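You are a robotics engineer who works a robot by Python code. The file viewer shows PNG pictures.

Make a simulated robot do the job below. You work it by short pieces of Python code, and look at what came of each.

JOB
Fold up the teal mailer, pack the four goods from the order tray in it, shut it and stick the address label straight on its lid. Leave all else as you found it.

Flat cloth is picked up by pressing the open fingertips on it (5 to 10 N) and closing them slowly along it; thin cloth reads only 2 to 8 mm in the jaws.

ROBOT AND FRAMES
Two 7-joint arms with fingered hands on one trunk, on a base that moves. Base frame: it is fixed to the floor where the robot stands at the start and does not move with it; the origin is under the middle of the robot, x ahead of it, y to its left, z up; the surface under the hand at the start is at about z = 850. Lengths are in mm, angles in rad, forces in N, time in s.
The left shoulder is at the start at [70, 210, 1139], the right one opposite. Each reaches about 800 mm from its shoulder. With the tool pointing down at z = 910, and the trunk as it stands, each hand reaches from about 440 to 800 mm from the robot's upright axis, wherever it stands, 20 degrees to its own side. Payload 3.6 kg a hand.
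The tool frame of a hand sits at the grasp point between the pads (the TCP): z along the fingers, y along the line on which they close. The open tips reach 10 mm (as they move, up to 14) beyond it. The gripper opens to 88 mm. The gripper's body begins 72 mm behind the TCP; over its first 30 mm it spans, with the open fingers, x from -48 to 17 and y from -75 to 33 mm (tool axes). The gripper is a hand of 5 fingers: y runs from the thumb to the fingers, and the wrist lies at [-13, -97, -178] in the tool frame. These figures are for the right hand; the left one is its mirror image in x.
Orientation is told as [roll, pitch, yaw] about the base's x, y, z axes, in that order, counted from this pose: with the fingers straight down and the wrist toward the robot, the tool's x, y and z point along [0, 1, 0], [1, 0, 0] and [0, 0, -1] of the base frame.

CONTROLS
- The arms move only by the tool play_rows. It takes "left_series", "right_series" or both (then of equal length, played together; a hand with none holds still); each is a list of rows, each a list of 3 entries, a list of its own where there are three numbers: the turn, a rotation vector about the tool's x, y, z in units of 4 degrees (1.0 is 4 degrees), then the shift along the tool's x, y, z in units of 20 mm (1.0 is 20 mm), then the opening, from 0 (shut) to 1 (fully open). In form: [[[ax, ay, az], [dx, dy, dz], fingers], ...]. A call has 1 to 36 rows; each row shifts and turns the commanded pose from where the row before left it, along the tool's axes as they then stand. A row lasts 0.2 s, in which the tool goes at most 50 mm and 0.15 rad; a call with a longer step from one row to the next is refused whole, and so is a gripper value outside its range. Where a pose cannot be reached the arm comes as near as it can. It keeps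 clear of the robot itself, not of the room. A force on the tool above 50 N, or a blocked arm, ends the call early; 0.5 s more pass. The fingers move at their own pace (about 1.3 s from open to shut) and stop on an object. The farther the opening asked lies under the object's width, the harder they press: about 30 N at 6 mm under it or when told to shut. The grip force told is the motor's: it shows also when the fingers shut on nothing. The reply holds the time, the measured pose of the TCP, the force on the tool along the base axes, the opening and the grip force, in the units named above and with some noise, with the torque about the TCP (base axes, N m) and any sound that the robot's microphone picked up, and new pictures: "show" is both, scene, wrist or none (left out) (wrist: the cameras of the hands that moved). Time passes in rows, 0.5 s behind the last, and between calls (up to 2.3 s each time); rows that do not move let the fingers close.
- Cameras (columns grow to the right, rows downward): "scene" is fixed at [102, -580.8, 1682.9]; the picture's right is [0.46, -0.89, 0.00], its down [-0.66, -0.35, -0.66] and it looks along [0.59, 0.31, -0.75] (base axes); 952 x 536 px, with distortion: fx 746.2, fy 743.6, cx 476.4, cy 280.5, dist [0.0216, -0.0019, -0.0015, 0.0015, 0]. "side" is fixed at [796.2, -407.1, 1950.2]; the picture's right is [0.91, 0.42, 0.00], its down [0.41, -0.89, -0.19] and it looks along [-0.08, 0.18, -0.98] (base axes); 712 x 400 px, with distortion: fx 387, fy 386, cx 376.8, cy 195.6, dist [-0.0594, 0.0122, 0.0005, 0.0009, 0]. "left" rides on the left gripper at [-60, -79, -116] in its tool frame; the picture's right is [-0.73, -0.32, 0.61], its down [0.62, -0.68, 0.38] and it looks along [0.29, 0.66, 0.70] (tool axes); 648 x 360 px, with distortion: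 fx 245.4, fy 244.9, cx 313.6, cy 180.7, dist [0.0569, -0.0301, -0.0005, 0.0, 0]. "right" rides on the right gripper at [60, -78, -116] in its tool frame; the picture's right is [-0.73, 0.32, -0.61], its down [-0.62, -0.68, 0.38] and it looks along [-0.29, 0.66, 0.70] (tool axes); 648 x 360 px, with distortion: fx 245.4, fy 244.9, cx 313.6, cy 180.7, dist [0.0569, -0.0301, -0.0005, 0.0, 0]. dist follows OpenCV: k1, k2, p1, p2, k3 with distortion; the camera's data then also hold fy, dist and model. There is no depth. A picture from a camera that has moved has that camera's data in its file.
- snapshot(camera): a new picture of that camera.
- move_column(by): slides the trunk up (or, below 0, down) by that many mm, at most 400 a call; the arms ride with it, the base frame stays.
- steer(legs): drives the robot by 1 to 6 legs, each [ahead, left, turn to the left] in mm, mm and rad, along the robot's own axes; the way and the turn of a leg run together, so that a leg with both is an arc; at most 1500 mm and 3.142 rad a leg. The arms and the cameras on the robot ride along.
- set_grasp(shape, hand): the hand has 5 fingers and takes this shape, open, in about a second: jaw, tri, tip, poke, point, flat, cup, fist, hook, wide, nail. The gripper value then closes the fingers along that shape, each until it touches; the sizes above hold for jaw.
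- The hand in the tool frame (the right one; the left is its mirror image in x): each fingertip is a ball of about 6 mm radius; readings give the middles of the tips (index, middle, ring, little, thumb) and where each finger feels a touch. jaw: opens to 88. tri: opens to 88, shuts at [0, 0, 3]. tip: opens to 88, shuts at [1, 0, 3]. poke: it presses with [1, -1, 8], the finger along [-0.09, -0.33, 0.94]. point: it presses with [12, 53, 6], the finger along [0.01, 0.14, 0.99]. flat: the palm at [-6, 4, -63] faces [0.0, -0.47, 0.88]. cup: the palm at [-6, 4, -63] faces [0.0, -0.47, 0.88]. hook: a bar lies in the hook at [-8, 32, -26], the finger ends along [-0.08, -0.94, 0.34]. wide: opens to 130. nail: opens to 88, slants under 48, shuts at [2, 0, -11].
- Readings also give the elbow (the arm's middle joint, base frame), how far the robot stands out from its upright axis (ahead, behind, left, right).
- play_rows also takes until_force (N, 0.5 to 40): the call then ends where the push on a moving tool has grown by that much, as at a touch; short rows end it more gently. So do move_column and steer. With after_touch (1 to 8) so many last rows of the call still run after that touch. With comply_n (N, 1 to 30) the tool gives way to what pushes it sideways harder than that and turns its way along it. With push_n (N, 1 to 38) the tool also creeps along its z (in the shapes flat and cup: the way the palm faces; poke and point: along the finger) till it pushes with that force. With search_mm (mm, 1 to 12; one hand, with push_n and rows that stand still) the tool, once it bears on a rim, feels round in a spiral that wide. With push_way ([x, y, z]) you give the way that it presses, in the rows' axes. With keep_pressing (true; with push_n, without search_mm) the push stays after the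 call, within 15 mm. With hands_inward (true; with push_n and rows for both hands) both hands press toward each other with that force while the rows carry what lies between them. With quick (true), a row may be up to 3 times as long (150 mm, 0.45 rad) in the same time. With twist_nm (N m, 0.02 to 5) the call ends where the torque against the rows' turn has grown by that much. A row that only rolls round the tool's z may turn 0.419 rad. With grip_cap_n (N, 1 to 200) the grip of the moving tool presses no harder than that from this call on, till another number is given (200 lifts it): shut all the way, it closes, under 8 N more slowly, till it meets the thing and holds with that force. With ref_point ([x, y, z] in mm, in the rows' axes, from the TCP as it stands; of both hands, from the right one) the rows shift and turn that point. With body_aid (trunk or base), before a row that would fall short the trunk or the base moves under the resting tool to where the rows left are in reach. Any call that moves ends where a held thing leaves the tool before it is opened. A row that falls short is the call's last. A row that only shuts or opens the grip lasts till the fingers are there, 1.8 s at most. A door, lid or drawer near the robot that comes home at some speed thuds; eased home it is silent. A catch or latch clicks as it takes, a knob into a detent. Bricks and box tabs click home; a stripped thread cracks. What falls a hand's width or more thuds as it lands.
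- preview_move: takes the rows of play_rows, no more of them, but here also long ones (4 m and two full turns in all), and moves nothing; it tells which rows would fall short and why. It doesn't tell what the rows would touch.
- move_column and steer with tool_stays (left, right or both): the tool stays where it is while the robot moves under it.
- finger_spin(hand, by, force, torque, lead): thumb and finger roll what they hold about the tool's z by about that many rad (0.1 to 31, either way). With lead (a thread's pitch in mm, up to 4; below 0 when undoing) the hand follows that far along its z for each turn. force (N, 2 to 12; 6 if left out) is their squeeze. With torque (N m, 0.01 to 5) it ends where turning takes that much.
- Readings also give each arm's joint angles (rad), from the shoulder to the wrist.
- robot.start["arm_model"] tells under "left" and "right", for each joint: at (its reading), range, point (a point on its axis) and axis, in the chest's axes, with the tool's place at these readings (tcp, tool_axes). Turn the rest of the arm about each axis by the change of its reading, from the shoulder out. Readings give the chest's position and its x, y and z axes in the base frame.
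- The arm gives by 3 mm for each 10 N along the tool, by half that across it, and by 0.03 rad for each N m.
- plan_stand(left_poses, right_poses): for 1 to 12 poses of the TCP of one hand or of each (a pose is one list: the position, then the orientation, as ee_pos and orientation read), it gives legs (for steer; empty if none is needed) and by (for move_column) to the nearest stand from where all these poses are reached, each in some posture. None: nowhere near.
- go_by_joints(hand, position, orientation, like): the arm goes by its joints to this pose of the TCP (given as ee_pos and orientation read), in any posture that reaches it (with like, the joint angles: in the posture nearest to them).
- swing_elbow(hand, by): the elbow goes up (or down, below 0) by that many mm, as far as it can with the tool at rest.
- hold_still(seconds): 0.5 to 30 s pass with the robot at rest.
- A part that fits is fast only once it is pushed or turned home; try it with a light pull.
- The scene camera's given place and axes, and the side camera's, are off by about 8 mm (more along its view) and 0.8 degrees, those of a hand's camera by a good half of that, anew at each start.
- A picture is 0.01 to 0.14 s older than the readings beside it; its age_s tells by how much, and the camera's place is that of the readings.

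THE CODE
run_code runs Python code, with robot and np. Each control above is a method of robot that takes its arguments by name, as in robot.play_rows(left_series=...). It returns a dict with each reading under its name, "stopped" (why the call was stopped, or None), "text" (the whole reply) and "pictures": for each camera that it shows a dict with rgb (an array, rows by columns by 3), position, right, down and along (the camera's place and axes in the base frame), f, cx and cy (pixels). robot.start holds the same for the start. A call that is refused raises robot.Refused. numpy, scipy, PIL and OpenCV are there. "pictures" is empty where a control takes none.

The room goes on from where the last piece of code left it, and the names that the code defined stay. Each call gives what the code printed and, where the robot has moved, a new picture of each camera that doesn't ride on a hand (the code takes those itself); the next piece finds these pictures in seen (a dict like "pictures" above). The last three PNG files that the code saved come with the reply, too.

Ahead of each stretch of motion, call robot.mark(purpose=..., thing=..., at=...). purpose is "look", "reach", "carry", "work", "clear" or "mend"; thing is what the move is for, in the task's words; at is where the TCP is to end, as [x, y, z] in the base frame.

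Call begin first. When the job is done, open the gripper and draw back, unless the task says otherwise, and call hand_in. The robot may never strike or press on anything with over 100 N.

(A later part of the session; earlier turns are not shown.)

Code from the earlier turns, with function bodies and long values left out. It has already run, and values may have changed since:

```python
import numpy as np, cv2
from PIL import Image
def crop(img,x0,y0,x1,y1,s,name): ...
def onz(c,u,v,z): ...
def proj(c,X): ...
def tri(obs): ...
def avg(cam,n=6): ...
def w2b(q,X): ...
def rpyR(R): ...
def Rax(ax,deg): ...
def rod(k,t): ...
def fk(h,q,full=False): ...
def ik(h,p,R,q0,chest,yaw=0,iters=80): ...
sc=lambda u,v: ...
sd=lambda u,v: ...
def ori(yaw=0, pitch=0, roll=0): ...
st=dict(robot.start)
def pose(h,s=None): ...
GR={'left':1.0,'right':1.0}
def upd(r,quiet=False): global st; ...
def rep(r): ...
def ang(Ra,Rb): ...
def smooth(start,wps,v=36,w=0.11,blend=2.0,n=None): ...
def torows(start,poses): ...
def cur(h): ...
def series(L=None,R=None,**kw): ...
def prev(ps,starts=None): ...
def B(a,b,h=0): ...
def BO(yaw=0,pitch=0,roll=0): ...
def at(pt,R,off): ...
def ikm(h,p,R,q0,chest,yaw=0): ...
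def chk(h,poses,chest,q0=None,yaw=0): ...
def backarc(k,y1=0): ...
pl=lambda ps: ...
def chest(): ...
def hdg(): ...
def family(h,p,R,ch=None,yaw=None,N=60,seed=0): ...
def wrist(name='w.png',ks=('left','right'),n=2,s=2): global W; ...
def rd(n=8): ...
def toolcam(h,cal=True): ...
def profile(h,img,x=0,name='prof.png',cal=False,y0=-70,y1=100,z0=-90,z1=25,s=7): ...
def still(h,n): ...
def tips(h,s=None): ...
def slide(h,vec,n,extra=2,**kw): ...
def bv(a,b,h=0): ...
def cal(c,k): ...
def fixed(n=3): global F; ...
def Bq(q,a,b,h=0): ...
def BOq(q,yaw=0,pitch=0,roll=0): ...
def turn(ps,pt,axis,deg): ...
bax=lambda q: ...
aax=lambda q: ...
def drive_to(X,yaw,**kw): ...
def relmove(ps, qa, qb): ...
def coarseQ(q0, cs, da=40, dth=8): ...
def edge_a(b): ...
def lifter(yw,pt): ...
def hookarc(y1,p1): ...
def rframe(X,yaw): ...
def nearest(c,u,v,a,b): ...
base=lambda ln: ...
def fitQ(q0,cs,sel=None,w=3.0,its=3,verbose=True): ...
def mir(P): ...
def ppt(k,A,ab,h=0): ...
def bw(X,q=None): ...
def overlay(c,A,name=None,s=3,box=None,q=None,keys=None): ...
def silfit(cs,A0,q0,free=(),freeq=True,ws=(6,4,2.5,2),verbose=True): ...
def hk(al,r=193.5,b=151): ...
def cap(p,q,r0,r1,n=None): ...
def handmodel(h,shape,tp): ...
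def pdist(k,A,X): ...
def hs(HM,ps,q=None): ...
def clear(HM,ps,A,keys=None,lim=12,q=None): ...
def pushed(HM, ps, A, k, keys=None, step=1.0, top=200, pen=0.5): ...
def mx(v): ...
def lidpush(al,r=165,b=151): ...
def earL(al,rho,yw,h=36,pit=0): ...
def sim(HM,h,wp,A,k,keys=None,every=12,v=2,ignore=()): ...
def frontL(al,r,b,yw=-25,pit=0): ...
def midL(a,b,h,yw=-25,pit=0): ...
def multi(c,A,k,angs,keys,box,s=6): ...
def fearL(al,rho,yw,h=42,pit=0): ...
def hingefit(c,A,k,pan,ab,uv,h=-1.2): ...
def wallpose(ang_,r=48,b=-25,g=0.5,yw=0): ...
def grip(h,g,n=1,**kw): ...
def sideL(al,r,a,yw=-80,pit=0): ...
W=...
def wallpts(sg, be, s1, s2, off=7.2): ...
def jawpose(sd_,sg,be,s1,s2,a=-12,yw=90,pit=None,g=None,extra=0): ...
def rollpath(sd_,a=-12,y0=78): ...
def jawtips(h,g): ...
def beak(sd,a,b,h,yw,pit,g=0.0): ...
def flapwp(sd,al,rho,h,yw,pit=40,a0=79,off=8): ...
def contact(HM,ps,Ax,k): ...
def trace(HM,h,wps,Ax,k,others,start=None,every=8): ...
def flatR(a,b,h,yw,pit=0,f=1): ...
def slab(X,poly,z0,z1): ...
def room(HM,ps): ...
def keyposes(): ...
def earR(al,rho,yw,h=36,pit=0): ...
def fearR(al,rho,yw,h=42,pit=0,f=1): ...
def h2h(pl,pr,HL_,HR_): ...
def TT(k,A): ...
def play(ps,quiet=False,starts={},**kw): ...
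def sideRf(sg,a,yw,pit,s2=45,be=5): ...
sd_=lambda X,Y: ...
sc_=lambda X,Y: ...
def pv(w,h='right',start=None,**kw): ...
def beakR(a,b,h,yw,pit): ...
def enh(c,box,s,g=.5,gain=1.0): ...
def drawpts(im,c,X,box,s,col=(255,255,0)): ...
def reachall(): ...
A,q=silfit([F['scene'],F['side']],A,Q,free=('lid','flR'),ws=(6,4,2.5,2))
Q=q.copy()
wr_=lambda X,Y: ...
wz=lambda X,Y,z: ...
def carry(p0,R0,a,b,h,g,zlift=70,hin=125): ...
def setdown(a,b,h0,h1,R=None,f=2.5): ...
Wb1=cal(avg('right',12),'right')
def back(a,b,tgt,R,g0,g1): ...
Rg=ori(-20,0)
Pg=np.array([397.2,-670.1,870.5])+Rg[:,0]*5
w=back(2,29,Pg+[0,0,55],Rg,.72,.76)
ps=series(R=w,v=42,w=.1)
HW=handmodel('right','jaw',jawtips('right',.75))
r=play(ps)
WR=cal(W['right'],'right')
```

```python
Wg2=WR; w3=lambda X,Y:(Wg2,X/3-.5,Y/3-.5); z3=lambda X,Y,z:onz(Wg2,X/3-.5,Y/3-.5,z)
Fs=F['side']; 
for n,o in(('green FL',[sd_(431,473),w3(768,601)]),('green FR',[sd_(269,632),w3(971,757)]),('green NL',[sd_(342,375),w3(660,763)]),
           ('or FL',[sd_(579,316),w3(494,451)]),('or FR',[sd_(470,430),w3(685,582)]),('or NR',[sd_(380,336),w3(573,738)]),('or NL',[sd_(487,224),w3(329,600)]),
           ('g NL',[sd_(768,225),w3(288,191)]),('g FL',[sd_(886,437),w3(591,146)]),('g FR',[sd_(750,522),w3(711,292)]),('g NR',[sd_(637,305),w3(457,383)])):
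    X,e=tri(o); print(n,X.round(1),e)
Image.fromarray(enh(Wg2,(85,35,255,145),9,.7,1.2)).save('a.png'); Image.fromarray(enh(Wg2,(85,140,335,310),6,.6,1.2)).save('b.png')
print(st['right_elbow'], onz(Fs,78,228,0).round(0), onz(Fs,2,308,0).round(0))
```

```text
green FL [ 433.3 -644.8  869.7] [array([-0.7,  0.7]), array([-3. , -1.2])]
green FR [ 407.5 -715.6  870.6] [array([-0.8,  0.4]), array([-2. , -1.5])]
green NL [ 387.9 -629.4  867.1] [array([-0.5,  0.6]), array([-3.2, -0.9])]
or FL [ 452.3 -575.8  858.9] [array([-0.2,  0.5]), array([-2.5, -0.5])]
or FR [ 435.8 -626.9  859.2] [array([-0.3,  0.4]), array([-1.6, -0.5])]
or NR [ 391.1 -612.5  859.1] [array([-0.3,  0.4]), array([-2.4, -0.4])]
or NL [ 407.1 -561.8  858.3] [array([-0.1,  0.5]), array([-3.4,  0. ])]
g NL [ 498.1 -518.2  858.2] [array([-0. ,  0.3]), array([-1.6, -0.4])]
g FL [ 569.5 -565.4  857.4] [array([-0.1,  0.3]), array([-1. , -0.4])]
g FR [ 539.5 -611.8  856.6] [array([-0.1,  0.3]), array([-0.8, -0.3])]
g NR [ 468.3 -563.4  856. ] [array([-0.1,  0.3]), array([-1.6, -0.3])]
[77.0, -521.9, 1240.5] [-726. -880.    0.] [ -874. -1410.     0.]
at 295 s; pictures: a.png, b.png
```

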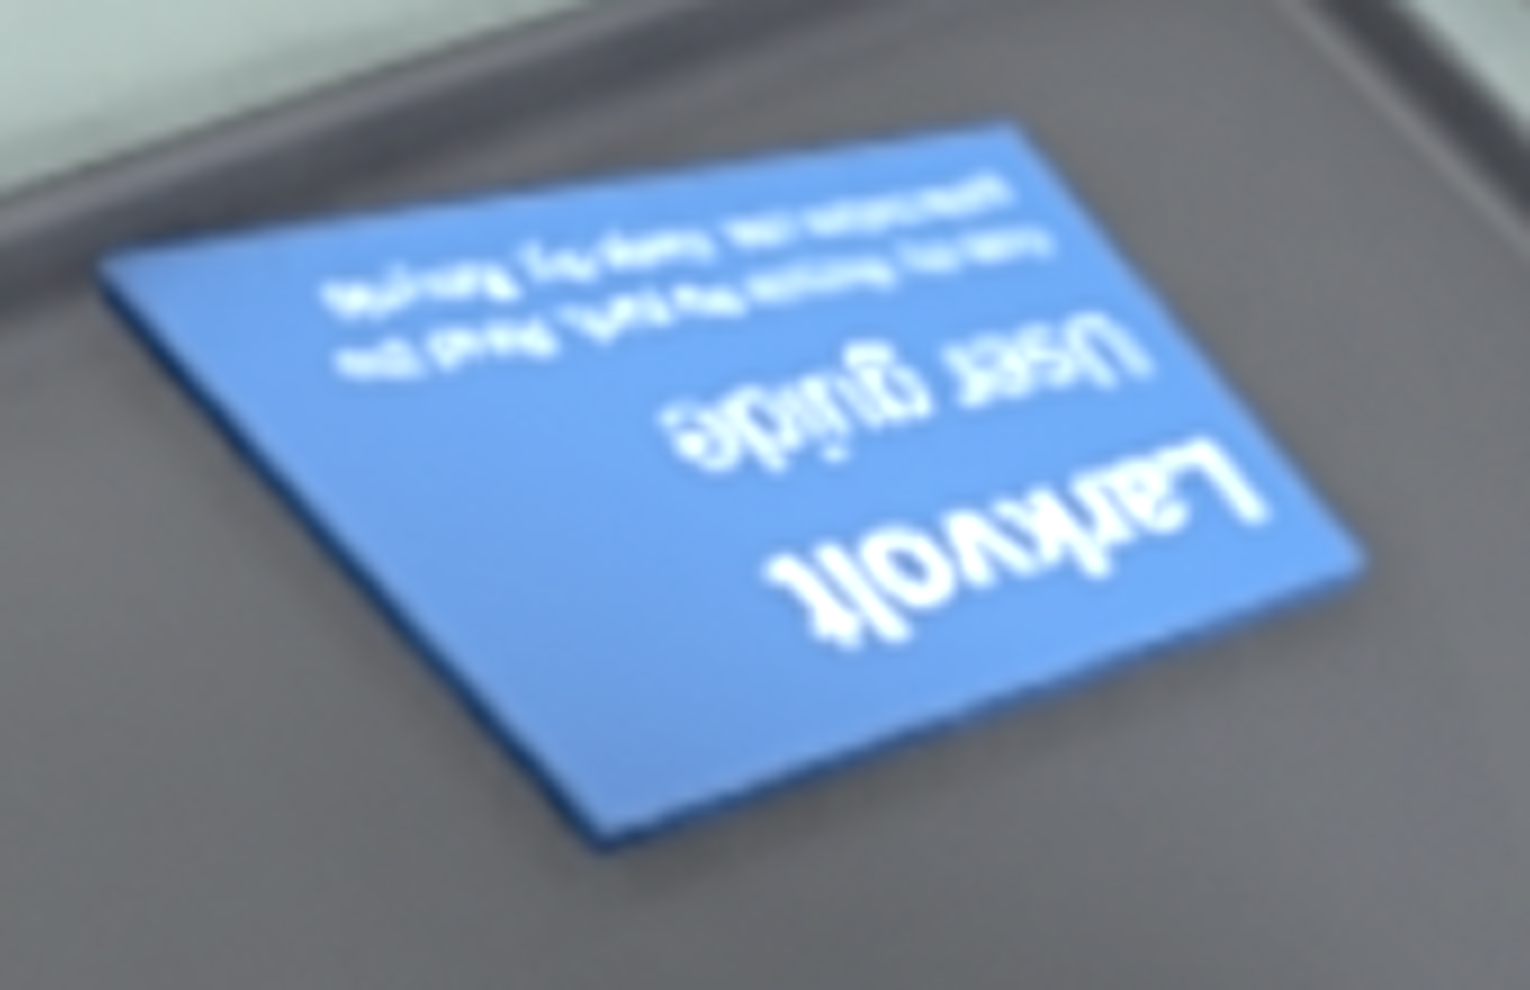

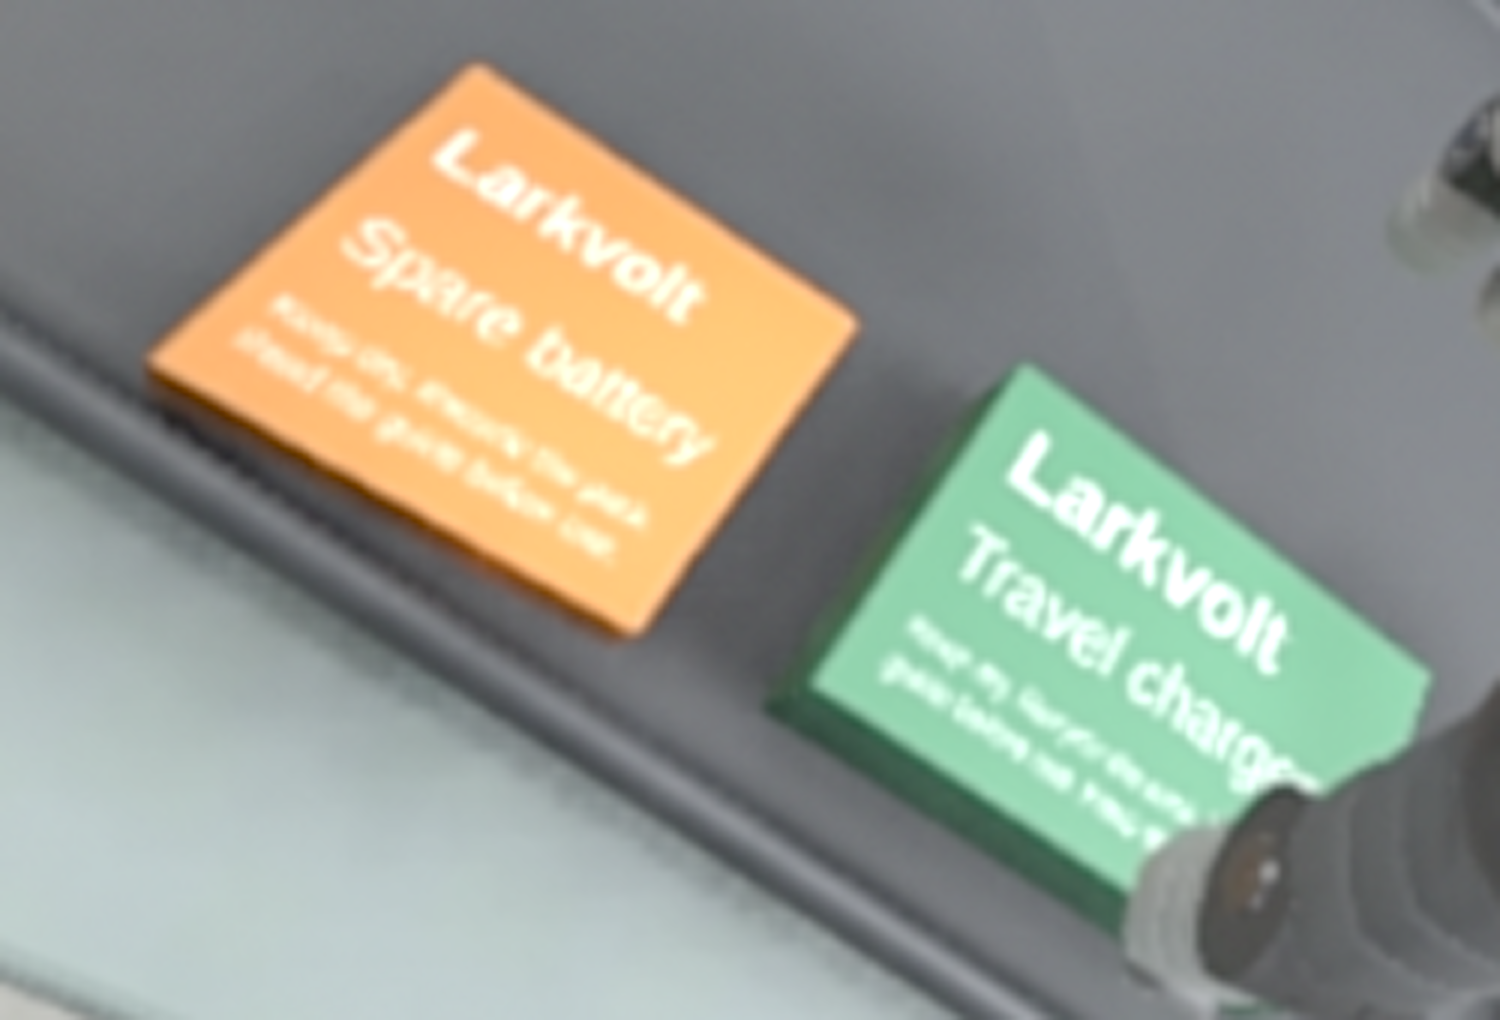

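```python
pb=lambda X,Y:np.array([X/6+84.5,Y/6+139.5]); pa=lambda X,Y:np.array([X/9+84.5,Y/9+34.5])
ZF=854.0
def thick(top,bot):
    Xb=onz(Wg2,*bot,ZF); ts=np.arange(0,40,.1); e=np.linalg.norm(proj(Wg2,Xb+np.outer(ts,[0,0,1]))-top,axis=1); return round(ts[e.argmin()],1),e.min().round(2),Xb.round(1)
print('green',thick(pb(812,686),pb(766,708)),'orange NL',thick(pb(146,361),pb(152,380)),'NR',thick(pb(637,638),pb(620,645)),'guide',thick(pa(603,832),pa(600,857)))
for zt in(860,864):
    r1,r2=onz(Wg2,*pb(0,335),zt),onz(Wg2,*pb(1010,1018),zt); d=(r2-r1)/np.linalg.norm(r2-r1); nn=np.array([-d[1],d[0],0])
    print('rim',zt,r1.round(1),r2.round(1),'gap orange',[(round(float((onz(Wg2,*pb(*x),861)-r1)@nn),1)) for x in((146,361),(637,638))],'green',round(float((onz(Wg2,*pb(812,686),873)-r1)@nn),1))
for k,z,cs in(('green',873,[(768,601),(971,757),(660,763)]),('orange',861,[(494,451),(685,582),(573,738),(329,600)]),('guide',857,[(288,191),(591,146),(711,292),(457,383)])):
    P_=np.array([z3(*c,z) for c in cs]); print(k,P_[:,:2].round(1).tolist(),np.linalg.norm(np.roll(P_,-1,0)-P_,axis=1).round(1))
print(tri([sd_(1040,518),w3(655,45),sc_(677,103)]))
```

```text
green (np.float64(15.1), np.float64(0.35), array([ 387.5, -631. ,  854. ])) orange NL (np.float64(5.4), np.float64(1.47), array([ 407.2, -563.9,  854. ])) NR (np.float64(5.8), np.float64(0.79), array([ 391.1, -613.6,  854. ])) guide (np.float64(3.7), np.float64(0.5), array([ 467.6, -564.5,  854. ]))
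rim 860 [ 405.8 -552.5  860. ] [ 358.1 -665.6  860. ] gap orange [5.0, 9.7] green 12.2
rim 864 [ 404.5 -553.1  864. ] [ 357.8 -663.8  864. ] gap orange [6.0, 10.7] green 13.2
green [[431.5, -646.2], [405.8, -715.9], [386.3, -629.8]] [74.3 88.3 48. ]
orange [[451.4, -577.3], [434.9, -627.7], [390.7, -613.7], [406.8, -563.5]] [53.  46.4 52.7 46.7]
guide [[499.4, -518.5], [570.3, -566.2], [539.2, -612.6], [467.9, -564.4]] [85.4 55.8 86.  55.7]
(array([ 631.419, -567.893,  860.409]), [array([-0.3,  0.8]), array([-1.7, -0.9]), array([-0.6,  0. ])])
at 295 s; pictures: none, as the robot has not moved
```

```python
FL,FR,NL=[z3(*c,869.5) for c in((768,601),(971,757),(660,763))]; cG=(FR+NL)/2
ywg=np.degrees(np.arctan2(*(FL-FR)[1::-1]))-90; print(cG.round(1),ywg,np.linalg.norm(FL-NL))
Rg=ori(ywg,0); Pg=np.array([*cG[:2],867.3])+Rg[:,0]*5+Rg[:,1]*2
ps=series(R=[(Pg+[0,0,18],Rg,.72),(Pg,Rg,.7,8)],v=24,blend=1.5)
robot.mark(purpose='reach',thing='green box (travel charger)',at=Pg.round(0).tolist())
r=play(ps); print(np.array(st['right_ee_pos'])-Pg)
if not r['stopped'] and abs(r['right_force'][2])<8:
    r=grip('right',0.35,n=2,grip_cap_n=14)
    wrist('c.png',ks=('right',))
```

```text
[ 397.1 -674.8  869.5] -20.248111314078812 49.04814406781409
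t 297.1 stopped: None
  L [639.4, 298.1, 1020.4] box [-89.1 215.3 168. ] rpy [  0.  -13.9 -20.7] F [0.1, 0.7, -0.1] w 39.1 g 0.2
  R [402.5, -669.4, 872.1] box [-280.  -762.4   19.7] rpy [ -0.4   0.5 -20.3] F [1.8, -0.1, 13.5] w 60.9 g 0.0
   | right_touch: [-, -, -, -, [1.4, -44.1, 8.4]]
   | right joints allow a turn about the tool's z of: [0.0, 0.0]
   | stops so far: 1, the hardest at 52 N
[1.818 1.402 4.8  ]
at 297 s; pictures: scene, side
```

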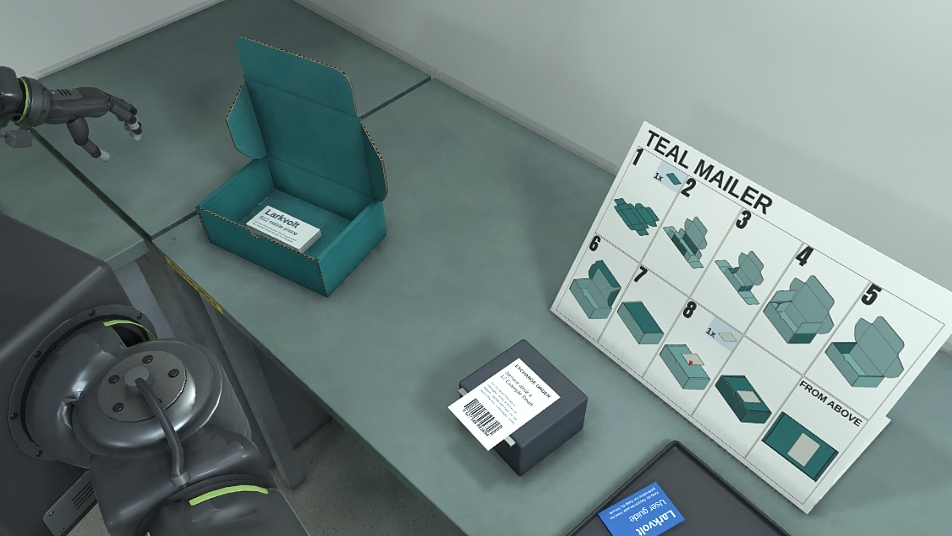

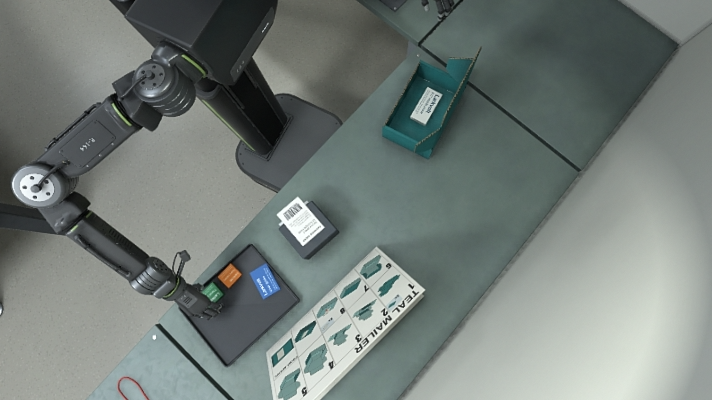

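```python
print(st['right_fingertips'],st['right_touch'])
W['right']=avg('right',8); Wg3=cal(W['right'],'right'); Image.fromarray(enh(Wg3,(0,0,480,360),3.2,.65,1.25)).save('c.png')
```

```text
[[5.3, 36.8, 2.6], [-8.4, 36.8, 3.1], [-22.7, 38.7, 0.7], [-35.0, 35.6, -10.1], [-2.7, -39.3, 2.0]] [None, None, None, None, [1.4, -44.1, 8.4]]
at 297 s; pictures: c.png
```

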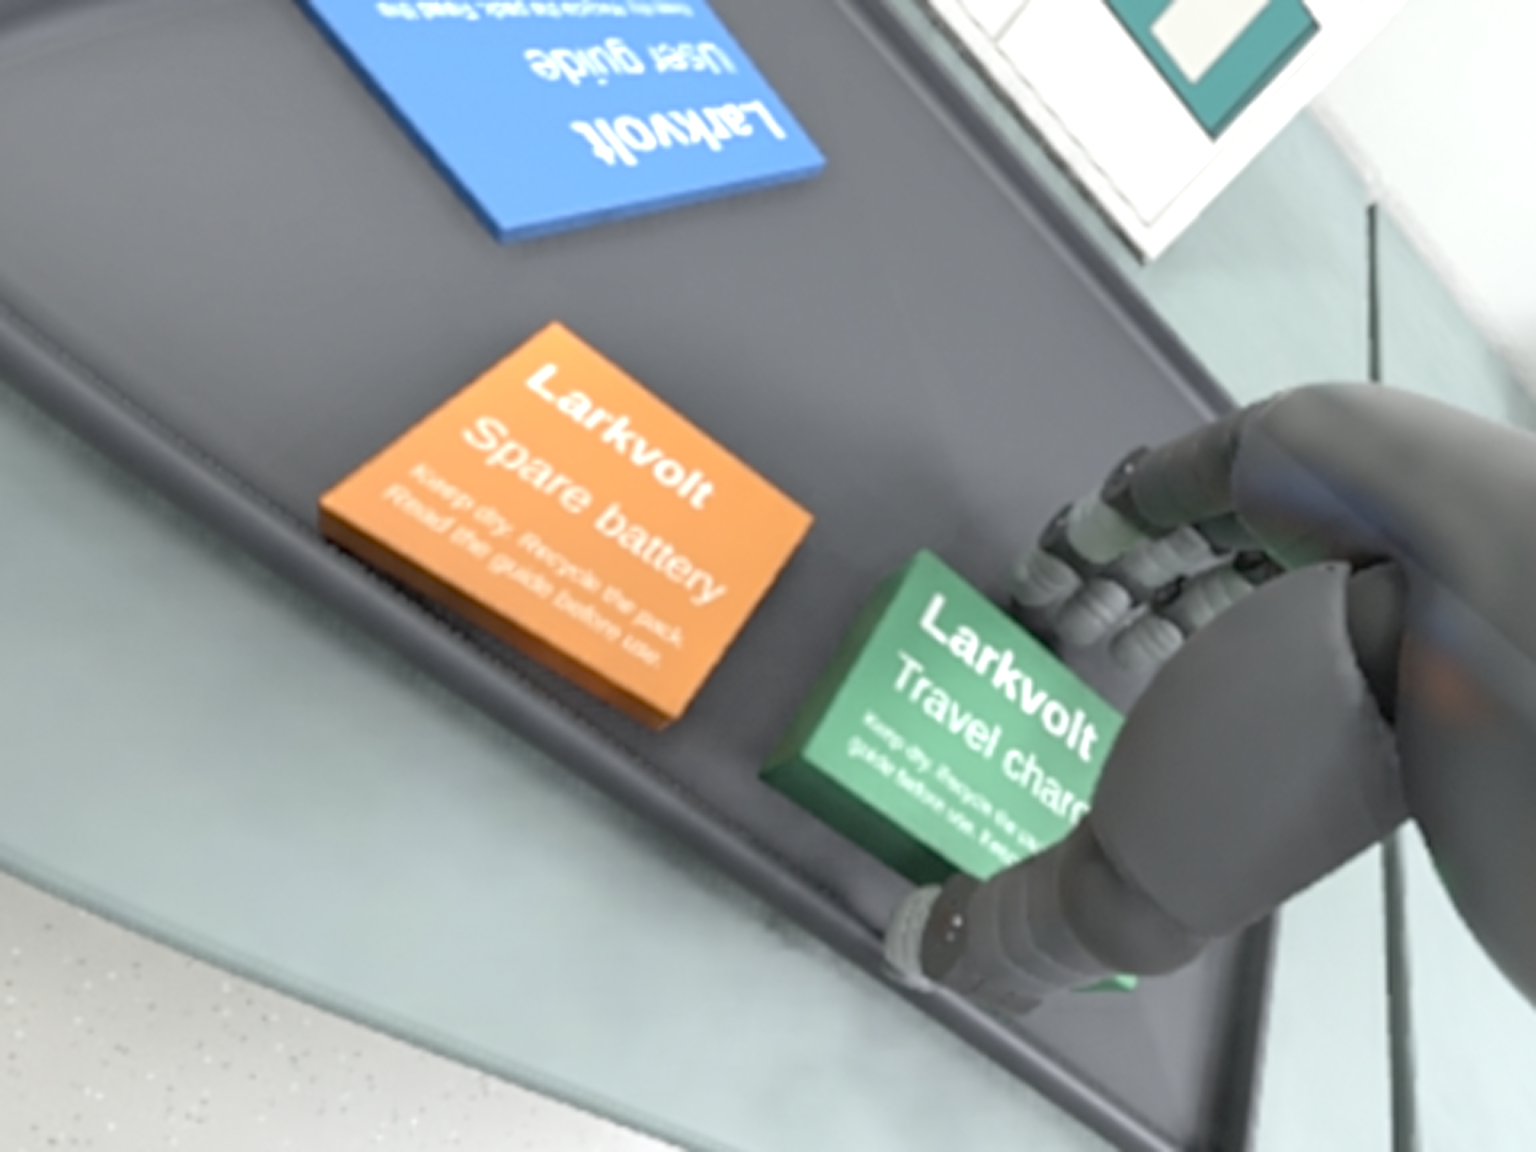

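```python
w4=lambda X,Y:(Wg3,X/3.2-.5,Y/3.2-.5); wb_=lambda X,Y:(Wg2,*pb(X,Y)); wa_=lambda X,Y:(Wg2,*pa(X,Y))
for n,o in(('green NL',[wb_(812,686),w4(805,755)]),('green NLb',[wb_(766,708),w4(758,774)]),('green FL',[w3(768,601),w4(922,547)]),('or FL',[w3(494,451),w4(555,320)]),('or FR',[w3(685,582),w4(815,518)]),('or NR',[w3(573,738),w4(679,715)]),('or NL',[w3(329,600),w4(320,503)]),('or NRb',[wb_(620,645),w4(661,731)]),('g NR',[wa_(603,832),w4(503,231)]),('g NRb',[wa_(600,857),w4(503,244)]),('g FR',[w3(711,292),w4(826,158)])):
    X,e=tri(o); print(n,X.round(1),e)
def thick2(c,top,bot,zf=854):
    Xb=onz(c,*bot,zf); ts=np.arange(0,40,.1); e=np.linalg.norm(proj(c,Xb+np.outer(ts,[0,0,1]))-top,axis=1); return round(ts[e.argmin()],1),e.min().round(2),Xb.round(1)
f=lambda X,Y:np.array([X/3.2-.5,Y/3.2-.5])
print(thick2(Wg3,f(805,755),f(758,774)),thick2(Wg3,f(679,715),f(661,731)),thick2(Wg3,f(503,231),f(503,244)))
p,R=pose('right')
ps={'right':[(p+[0,0,1]+R[:,1]*1,R,.55),(p+[0,0,1]+R[:,1]*1,R,.35)]+[(p+[0,0,1]+R[:,1]*1,R,.35)]*2}
r=play(ps,grip_cap_n=14); print(st['right_fingertips'])
```

```text
green NL [ 388.3 -631.6  866.6] [array([-0.2, -0.6]), array([0.3, 0.8])]
green NLb [ 391.2 -634.4  839.7] [array([-0.4, -0.9]), array([0.5, 1.1])]
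green FL [ 435.8 -648.4  865.4] [array([-0.7, -0.8]), array([0.8, 1. ])]
or FL [ 449.3 -576.7  864.2] [array([-1.2, -0.2]), array([1.6, 0.5])]
or FR [ 435.1 -627.   861.2] [array([-0.7, -0.6]), array([0.9, 0.8])]
or NR [ 390.6 -612.7  862.8] [array([-0.9, -0.8]), array([1.2, 1.1])]
or NL [ 404.5 -563.7  866.8] [array([-1.2,  0.2]), array([ 1.8, -0.1])]
or NRb [ 394.6 -615.5  840.6] [array([-0.5, -0.5]), array([0.7, 0.7])]
g NR [ 466.9 -563.9  858.4] [array([-0.8, -0.1]), array([1. , 0.3])]
g NRb [ 465.7 -564.4  856.8] [array([-0.6, -0.1]), array([0.8, 0.3])]
g FR [ 535.3 -611.   860.8] [array([-0.9, -0.5]), array([1.1, 0.8])]
(np.float64(17.3), np.float64(1.56), array([ 387.6, -629. ,  854. ])) (np.float64(9.2), np.float64(0.47), array([ 390.8, -612.1,  854. ])) (np.float64(3.2), np.float64(0.97), array([ 468.1, -563.6,  854. ]))
t 298.9 stopped: None
  L [638.4, 297.7, 1021.4] box [-90.  214.8 169. ] rpy [  0.  -14.  -20.7] F [1.1, 0.6, -1.0] w 39.1 g 0.0
  R [400.3, -670.4, 871.8] box [-282.1 -763.5   19.4] rpy [ -0.4   0.5 -20.3] F [-4.2, 0.1, 11.4] w 41.4 g 14.4
   | left_mean force: [0.0, -0.29, 0.08]
   | right_mean force: [-3.76, 0.74, 11.36]
   | right_touch: [[4.9, 15.3, 3.1], [-9.4, 16.1, 2.8], [-23.6, 15.9, 0.2], -, [0.5, -36.2, 6.0]]
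   | right joints allow a turn about the tool's z of: [0.0, 0.0]
   | stops so far: 1, the hardest at 52 N
[[5.2, 19.2, 3.5], [-9.2, 19.9, 2.3], [-22.7, 19.8, -0.2], [-34.6, 18.1, -10.1], [-1.6, -35.5, 2.6]]
at 299 s; pictures: scene, side
```

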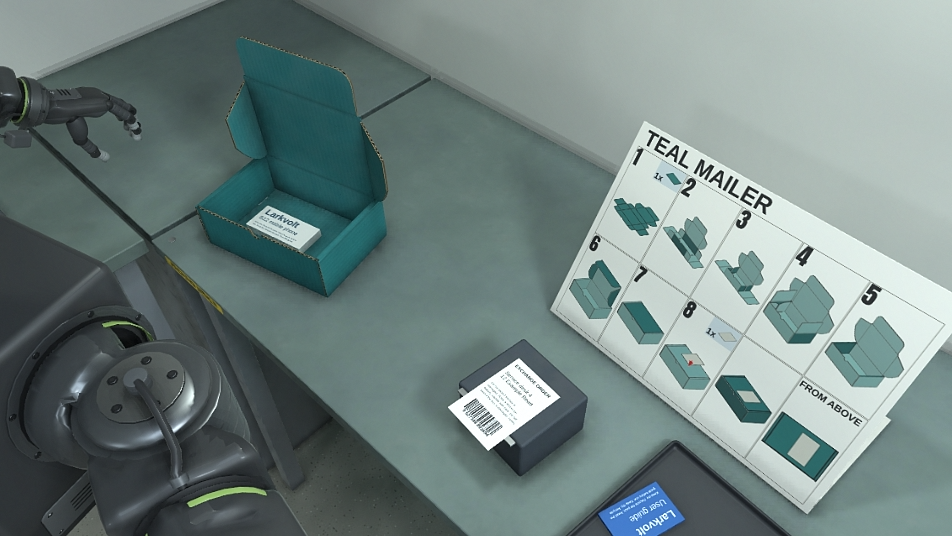

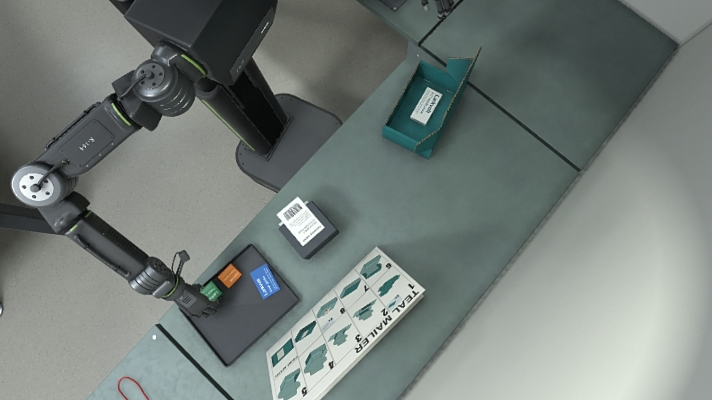

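```python
p,R=pose('right')
robot.mark(purpose='carry',thing='green box (travel charger)',at=B(3,31,32).round(0).tolist())
r=play({'right':[(p+[0,0,z],R,.35) for z in(4,10,18,26)]}); print(st['right_fingertips'])
W['right']=avg('right',4); Wg4=cal(W['right'],'right'); Image.fromarray(enh(Wg4,(100,60,480,360),3.6,.65,1.25)).save('c.png')
```

```text
t 300.2 stopped: None
  L [640.2, 297.7, 1022.0] box [-88.2 214.9 169.6] rpy [  0.1 -13.9 -20.7] F [0.7, -0.3, -0.3] w 39.1 g 0.0
  R [401.4, -670.8, 893.5] box [-281.  -763.8   41.1] rpy [ -0.3  -0.1 -20.3] F [0.5, -0.3, -0.4] w 38.7 g 14.0
   | right_touch: [[5.2, 18.0, 3.0], [-8.9, 16.8, 2.6], [-22.1, 16.5, 0.8], -, [-0.4, -29.6, 1.4]]
   | right joints allow a turn about the tool's z of: [0.0, 0.0]
   | stops so far: 1, the hardest at 52 N
[[4.5, 21.4, 2.7], [-8.7, 21.2, 2.9], [-22.7, 20.7, 1.6], [-34.6, 18.1, -10.1], [-0.1, -34.4, 2.3]]
at 300 s; pictures: scene, side, c.png
```

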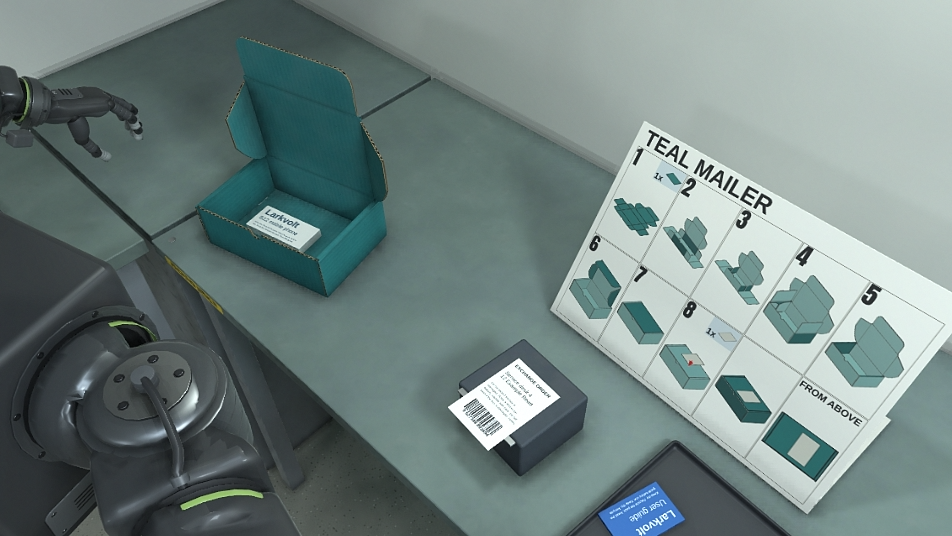

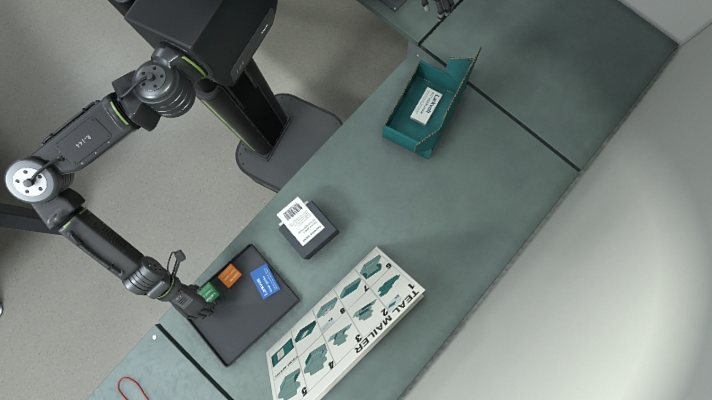

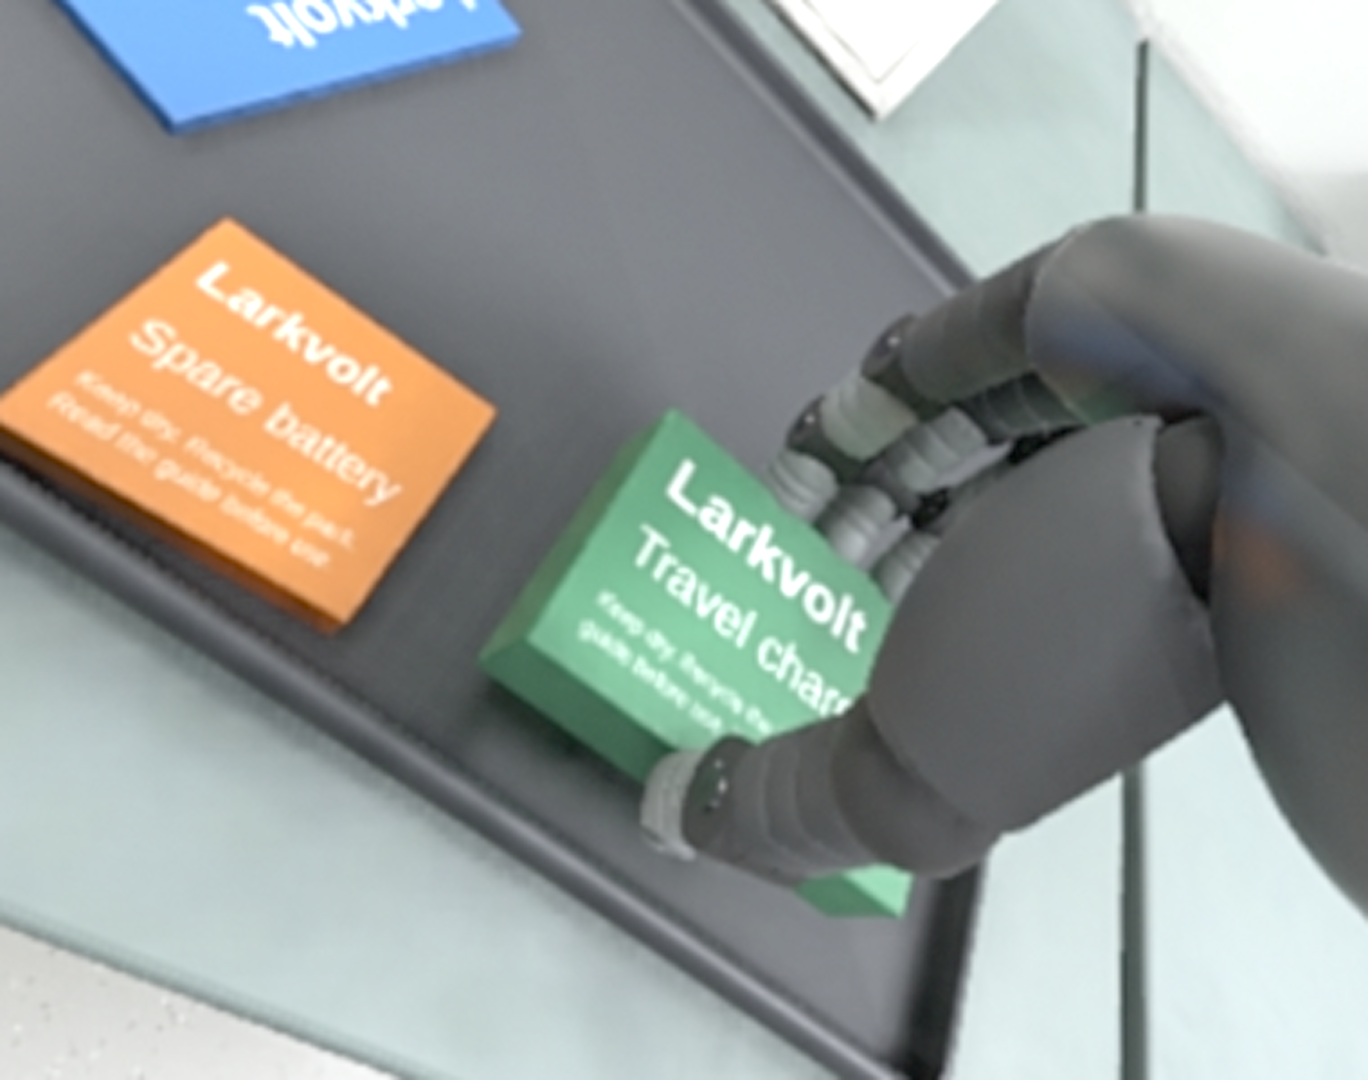

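```python
p,R=pose('right'); g=GR['right']
w=[(p+[14,14,45],R,g,26),(np.array([575,-490,985.]),ori(-14,5),g),(np.array([655,-260,1000.]),ori(-4,8),g),(B(-24,-70,130),BO(0,5),g),(B(3,31,112),BO(0,0),g,26),(B(9,31,72),BO(0,0),g,24),(B(9,31,44),BO(0,0),g,16)]
ps=series(R=w,v=38,w=.1)
HW=handmodel('right','jaw',jawtips('right',.55))
obj=np.array([[x-5,y-6,z,1.] for x in np.linspace(-37,37,6) for y in(-24,0,24) for z in(0,18)])
HWo=(np.vstack([HW[0],obj]),np.r_[HW[1],['obj']*len(obj)])
print(len(ps['right']),[(i,clear(HWo,x,A,lim=20)) for i,x in enumerate(ps['right']) if clear(HWo,x,A,lim=20)],min(room(HWo,x)['label'][1] for x in ps['right']),min(room(HWo,x)['disp'][1] for x in ps['right']))
r=prev(ps)
if 'every row' in r['text']:
    r=play(ps)
    if not r['stopped']:
        r=setdown(9,31,w2b(Q,pose('right')[0])[2],27)
        wrist('c.png')
```

```text
32 [(20, {'flR': ('middle', 18.2)}), (27, {'lid': ('middle', 19.5)}), (28, {'lid': ('middle', 17.5)}), (29, {'back': ('middle', 18.5), 'lid': ('middle', 17.3)}), (30, {'back': ('middle', 17.5), 'lid': ('middle', 17.8)}), (31, {'back': ('middle', 17.2), 'lid': ('middle', 18.3)})] 39 43
preview: every row is in reach
right fingertips at the last pose, as now bent (base frame): [[748.0, 113.0, 895.0], [748.0, 99.0, 895.0], [747.0, 85.0, 897.0], [744.0, 73.0, 908.0], [693.0, 110.0, 896.0]]
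t 307.9 stopped: None
  L [641.1, 299.0, 1021.0] box [-87.4 216.2 168.6] rpy [  0.  -13.9 -20.7] F [1.1, -0.5, 0.0] w 39.1 g 0.0
  R [726.4, 110.0, 898.7] box [ 6.7 31.5 46.3] rpy [ 0.2 -0.1 -2.7] F [0.2, 0.7, -0.3] w 37.8 g 13.6
   | right_touch: [[5.4, 18.1, 4.0], [-8.7, 18.3, 3.5], [-22.8, 16.7, 1.8], -, [-0.6, -29.7, 1.7]]
   | right joints allow a turn about the tool's z of: [0.175, -1.571]
   | stops so far: 1, the hardest at 52 N
t 309.4 stopped: stopped in row 5 (right hand): the force on the tool changed by as much as was asked; the commanded pose now lies on the row's line, as far along as the tool got
  L [641.1, 299.0, 1020.9] box [-87.4 216.2 168.5] rpy [  0.  -13.9 -20.7] F [0.2, 0.1, -0.3] w 39.1 g 0.1
  R [727.1, 108.7, 887.4] box [ 7.5 30.2 35. ] rpy [ 0.1 -0.1 -2.7] F [-1.3, -0.1, 0.5] w 37.4 g 13.7
   | right_touch: [[4.6, 17.7, 4.8], [-8.8, 18.3, 2.0], [-23.5, 16.8, 1.2], -, [-1.3, -30.2, 1.9]]
   | right joints allow a turn about the tool's z of: [0.175, -1.571]
   | stops so far: 1, the hardest at 52 N
   | stopped in row 5 (right hand): the force on the tool changed by as much as was asked; the commanded pose now lies on the row's line, as far along as the tool got
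at 309 s; pictures: scene, side, c.png
```

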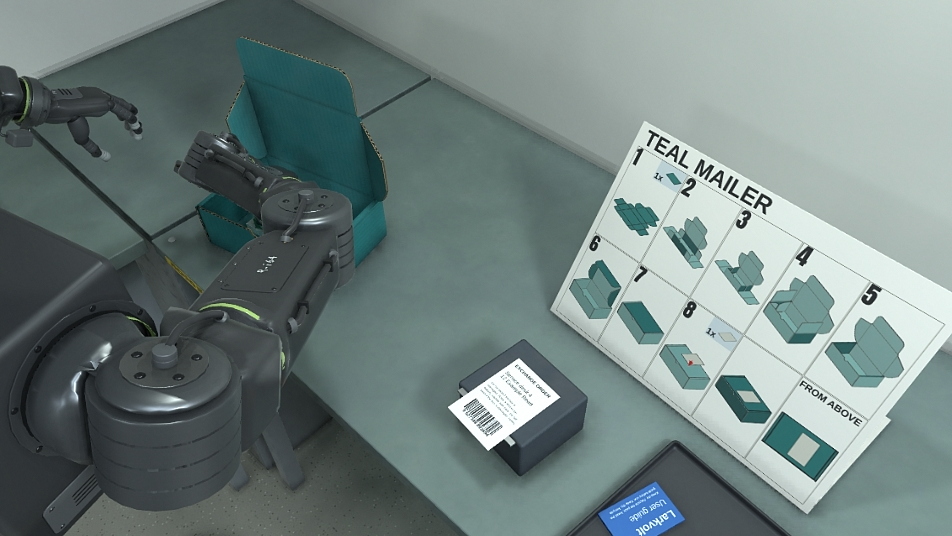

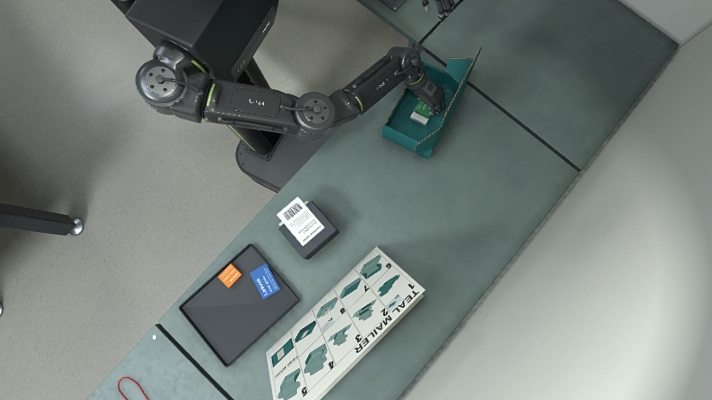

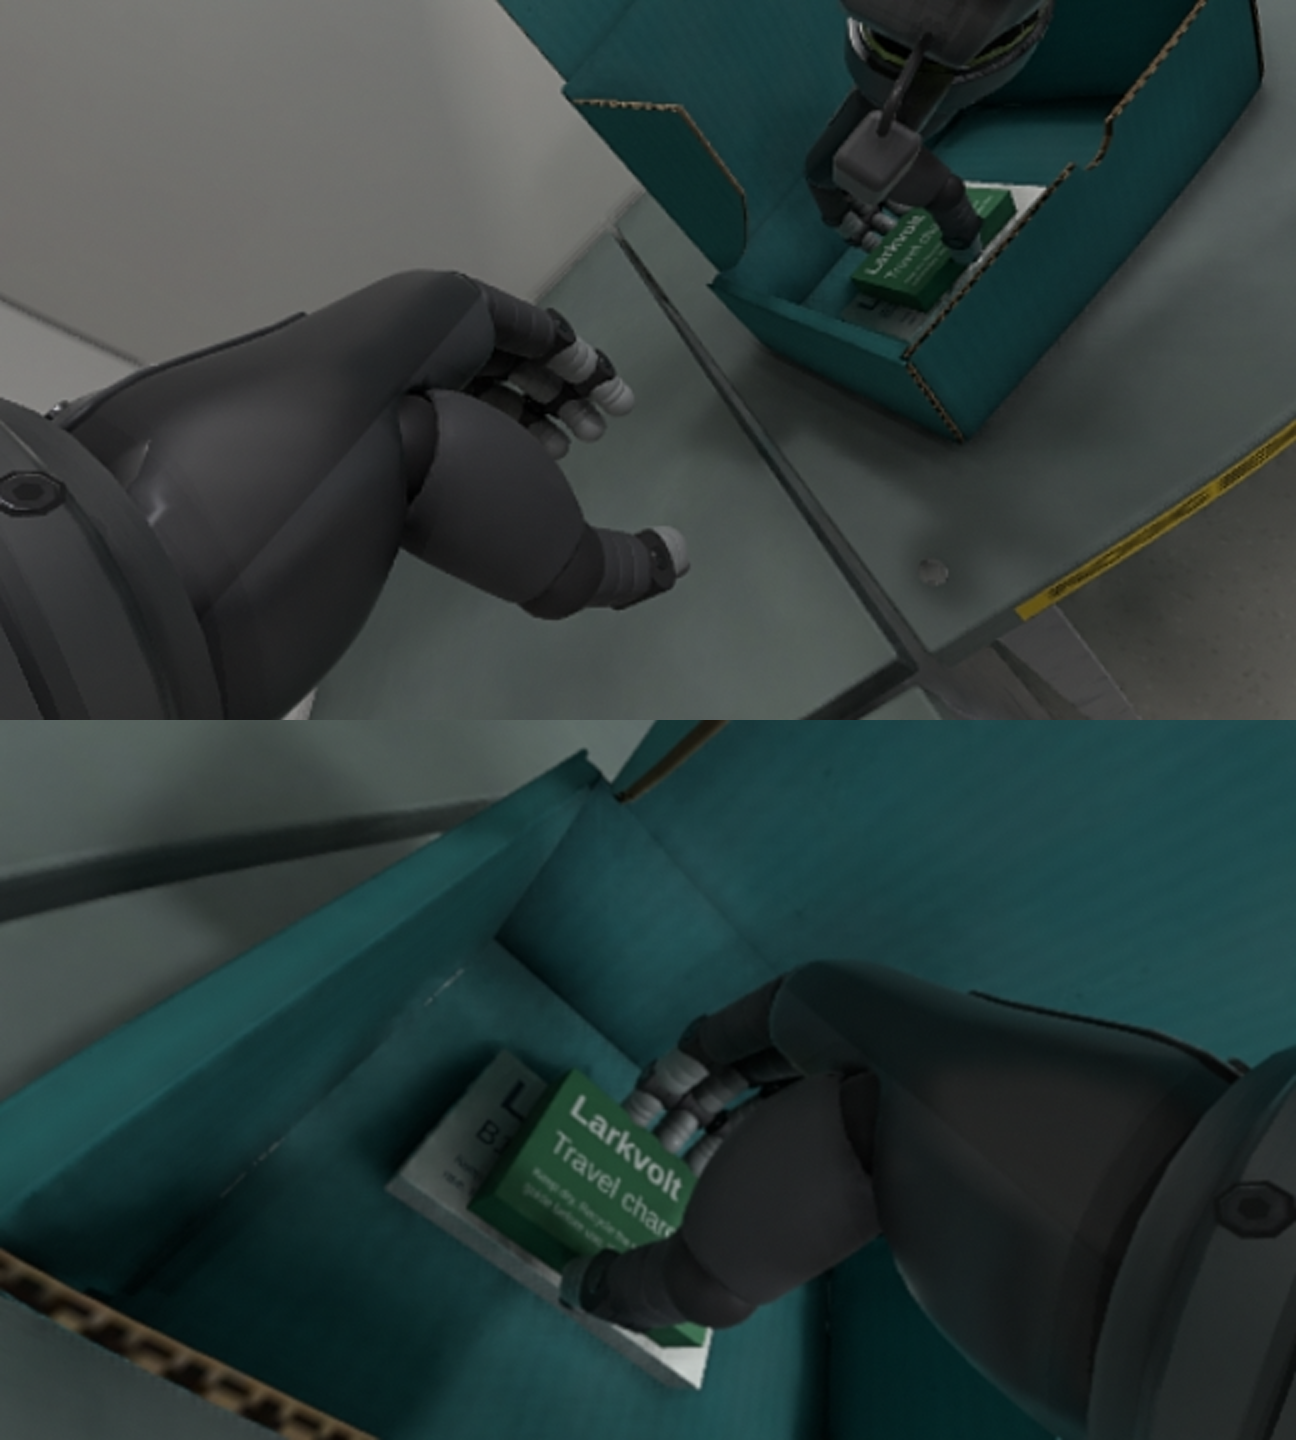

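```python
Oc=np.array([z3(*c,862) for c in[(494,451),(685,582),(573,738),(329,600)]]); z4=lambda X,Y,z:onz(Wg3,X/3.2-.5,Y/3.2-.5,z)
Oc2=np.array([z4(*c,862) for c in[(555,320),(815,518),(679,715),(320,503)]]); print(Oc.mean(0),Oc2.mean(0),np.degrees(np.arctan2(*(Oc2[1]+Oc2[2]-Oc2[0]-Oc2[3])[1::-1])))
cO=(Oc.mean(0)+Oc2.mean(0))/2; ywo=-107.7; Ro=ori(ywo,0); Po=np.array([*cO[:2],864.])+Ro[:,0]*6
print(chk('right',[(Po+[0,0,dz],Ro) for dz in(0,40,80)],chest(),yaw=hdg()),chk('right',[(Po+[0,0,dz],ori(72,0)) for dz in(0,40,80)],chest(),yaw=hdg()))
p,R0=pose('right'); g0=.72
w0=[(p+[0,0,1],R0,g0,.4),(B(5,30,75),BO(0,0),g0,22),(B(-6,24,112),BO(0,0),g0,32),(B(-30,-70,125),BO(0,5),g0)]
for mid in([(np.array([650,-260,995.]),ori(-10,8),.78),(np.array([570,-490,980.]),ori(-55,5),.78)],[(np.array([650,-260,995.]),ori(-4,8),.78),(np.array([560,-500,975.]),ori(-35,5),.78),(np.array([470,-590,940.]),ori(-75,0),.78)]):
    w=w0+mid+[(Po+[0,0,40],Ro,.78)]
    r=pv(w+[(Po,Ro,.78)])
```

```text
[ 420.526 -595.473  862.   ] [ 420.882 -594.09   862.   ] -107.3718031595406
0.03 0.02 0.07 0.31 0.23 0.15
35 right hand would fall short: row 27, 28, 29, 30, 31 (row 27: joint 3, 6 at its end (1 is at the shoulder); short by 10.0 mm and 0.07 rad; another posture of the arm reaches the last pose; with body_aid the robot looks for a place from which the rows are in reach)
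19 every row is in reach
at 309 s; pictures: scene, side
```

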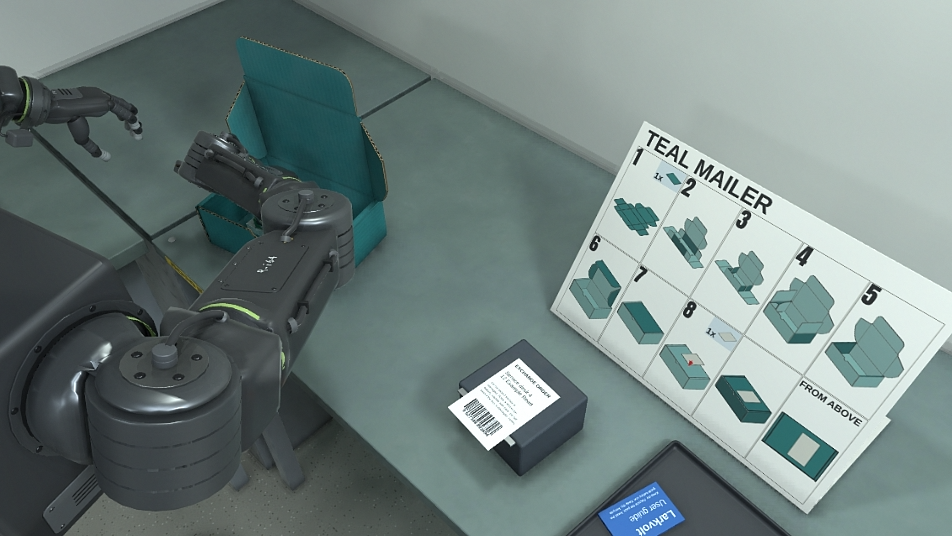

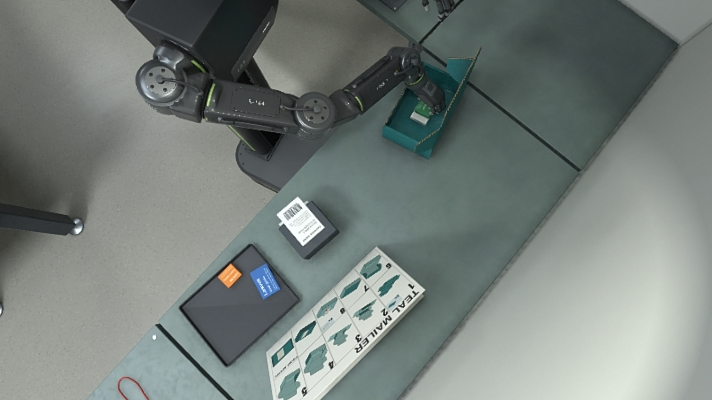

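```python
Ro=ori(72.5,0); Po=np.array([*cO[:2],864.5])+Ro[:,0]*4
for mid in([(np.array([650,-260,995.]),ori(10,8),.78),(np.array([570,-490,980.]),ori(35,5),.78)],[(np.array([640,-260,995.]),ori(20,8),.78),(np.array([540,-470,985.]),ori(50,5),.78)]):
    w=w0+mid+[(Po+[0,0,45],Ro,.78)]
    ret=[(Po+[0,0,50],Ro,.5)]+[(m[0]+[0,0,5],m[1],.5) for m in mid[::-1]]+[(B(-28,-75,125),BO(0,5),.5),(B(0,-56,100),BO(0,0),.5),(B(3,-56,10),BO(0,0),.5)]
    r=pv(w+[(Po,Ro,.78)]); r=pv(w+[(Po,Ro,.78)]+ret)
```

```text
32 every row is in reach
29 every row is in reach
31 every row is in reach
28 every row is in reach
at 309 s; pictures: scene, side
```

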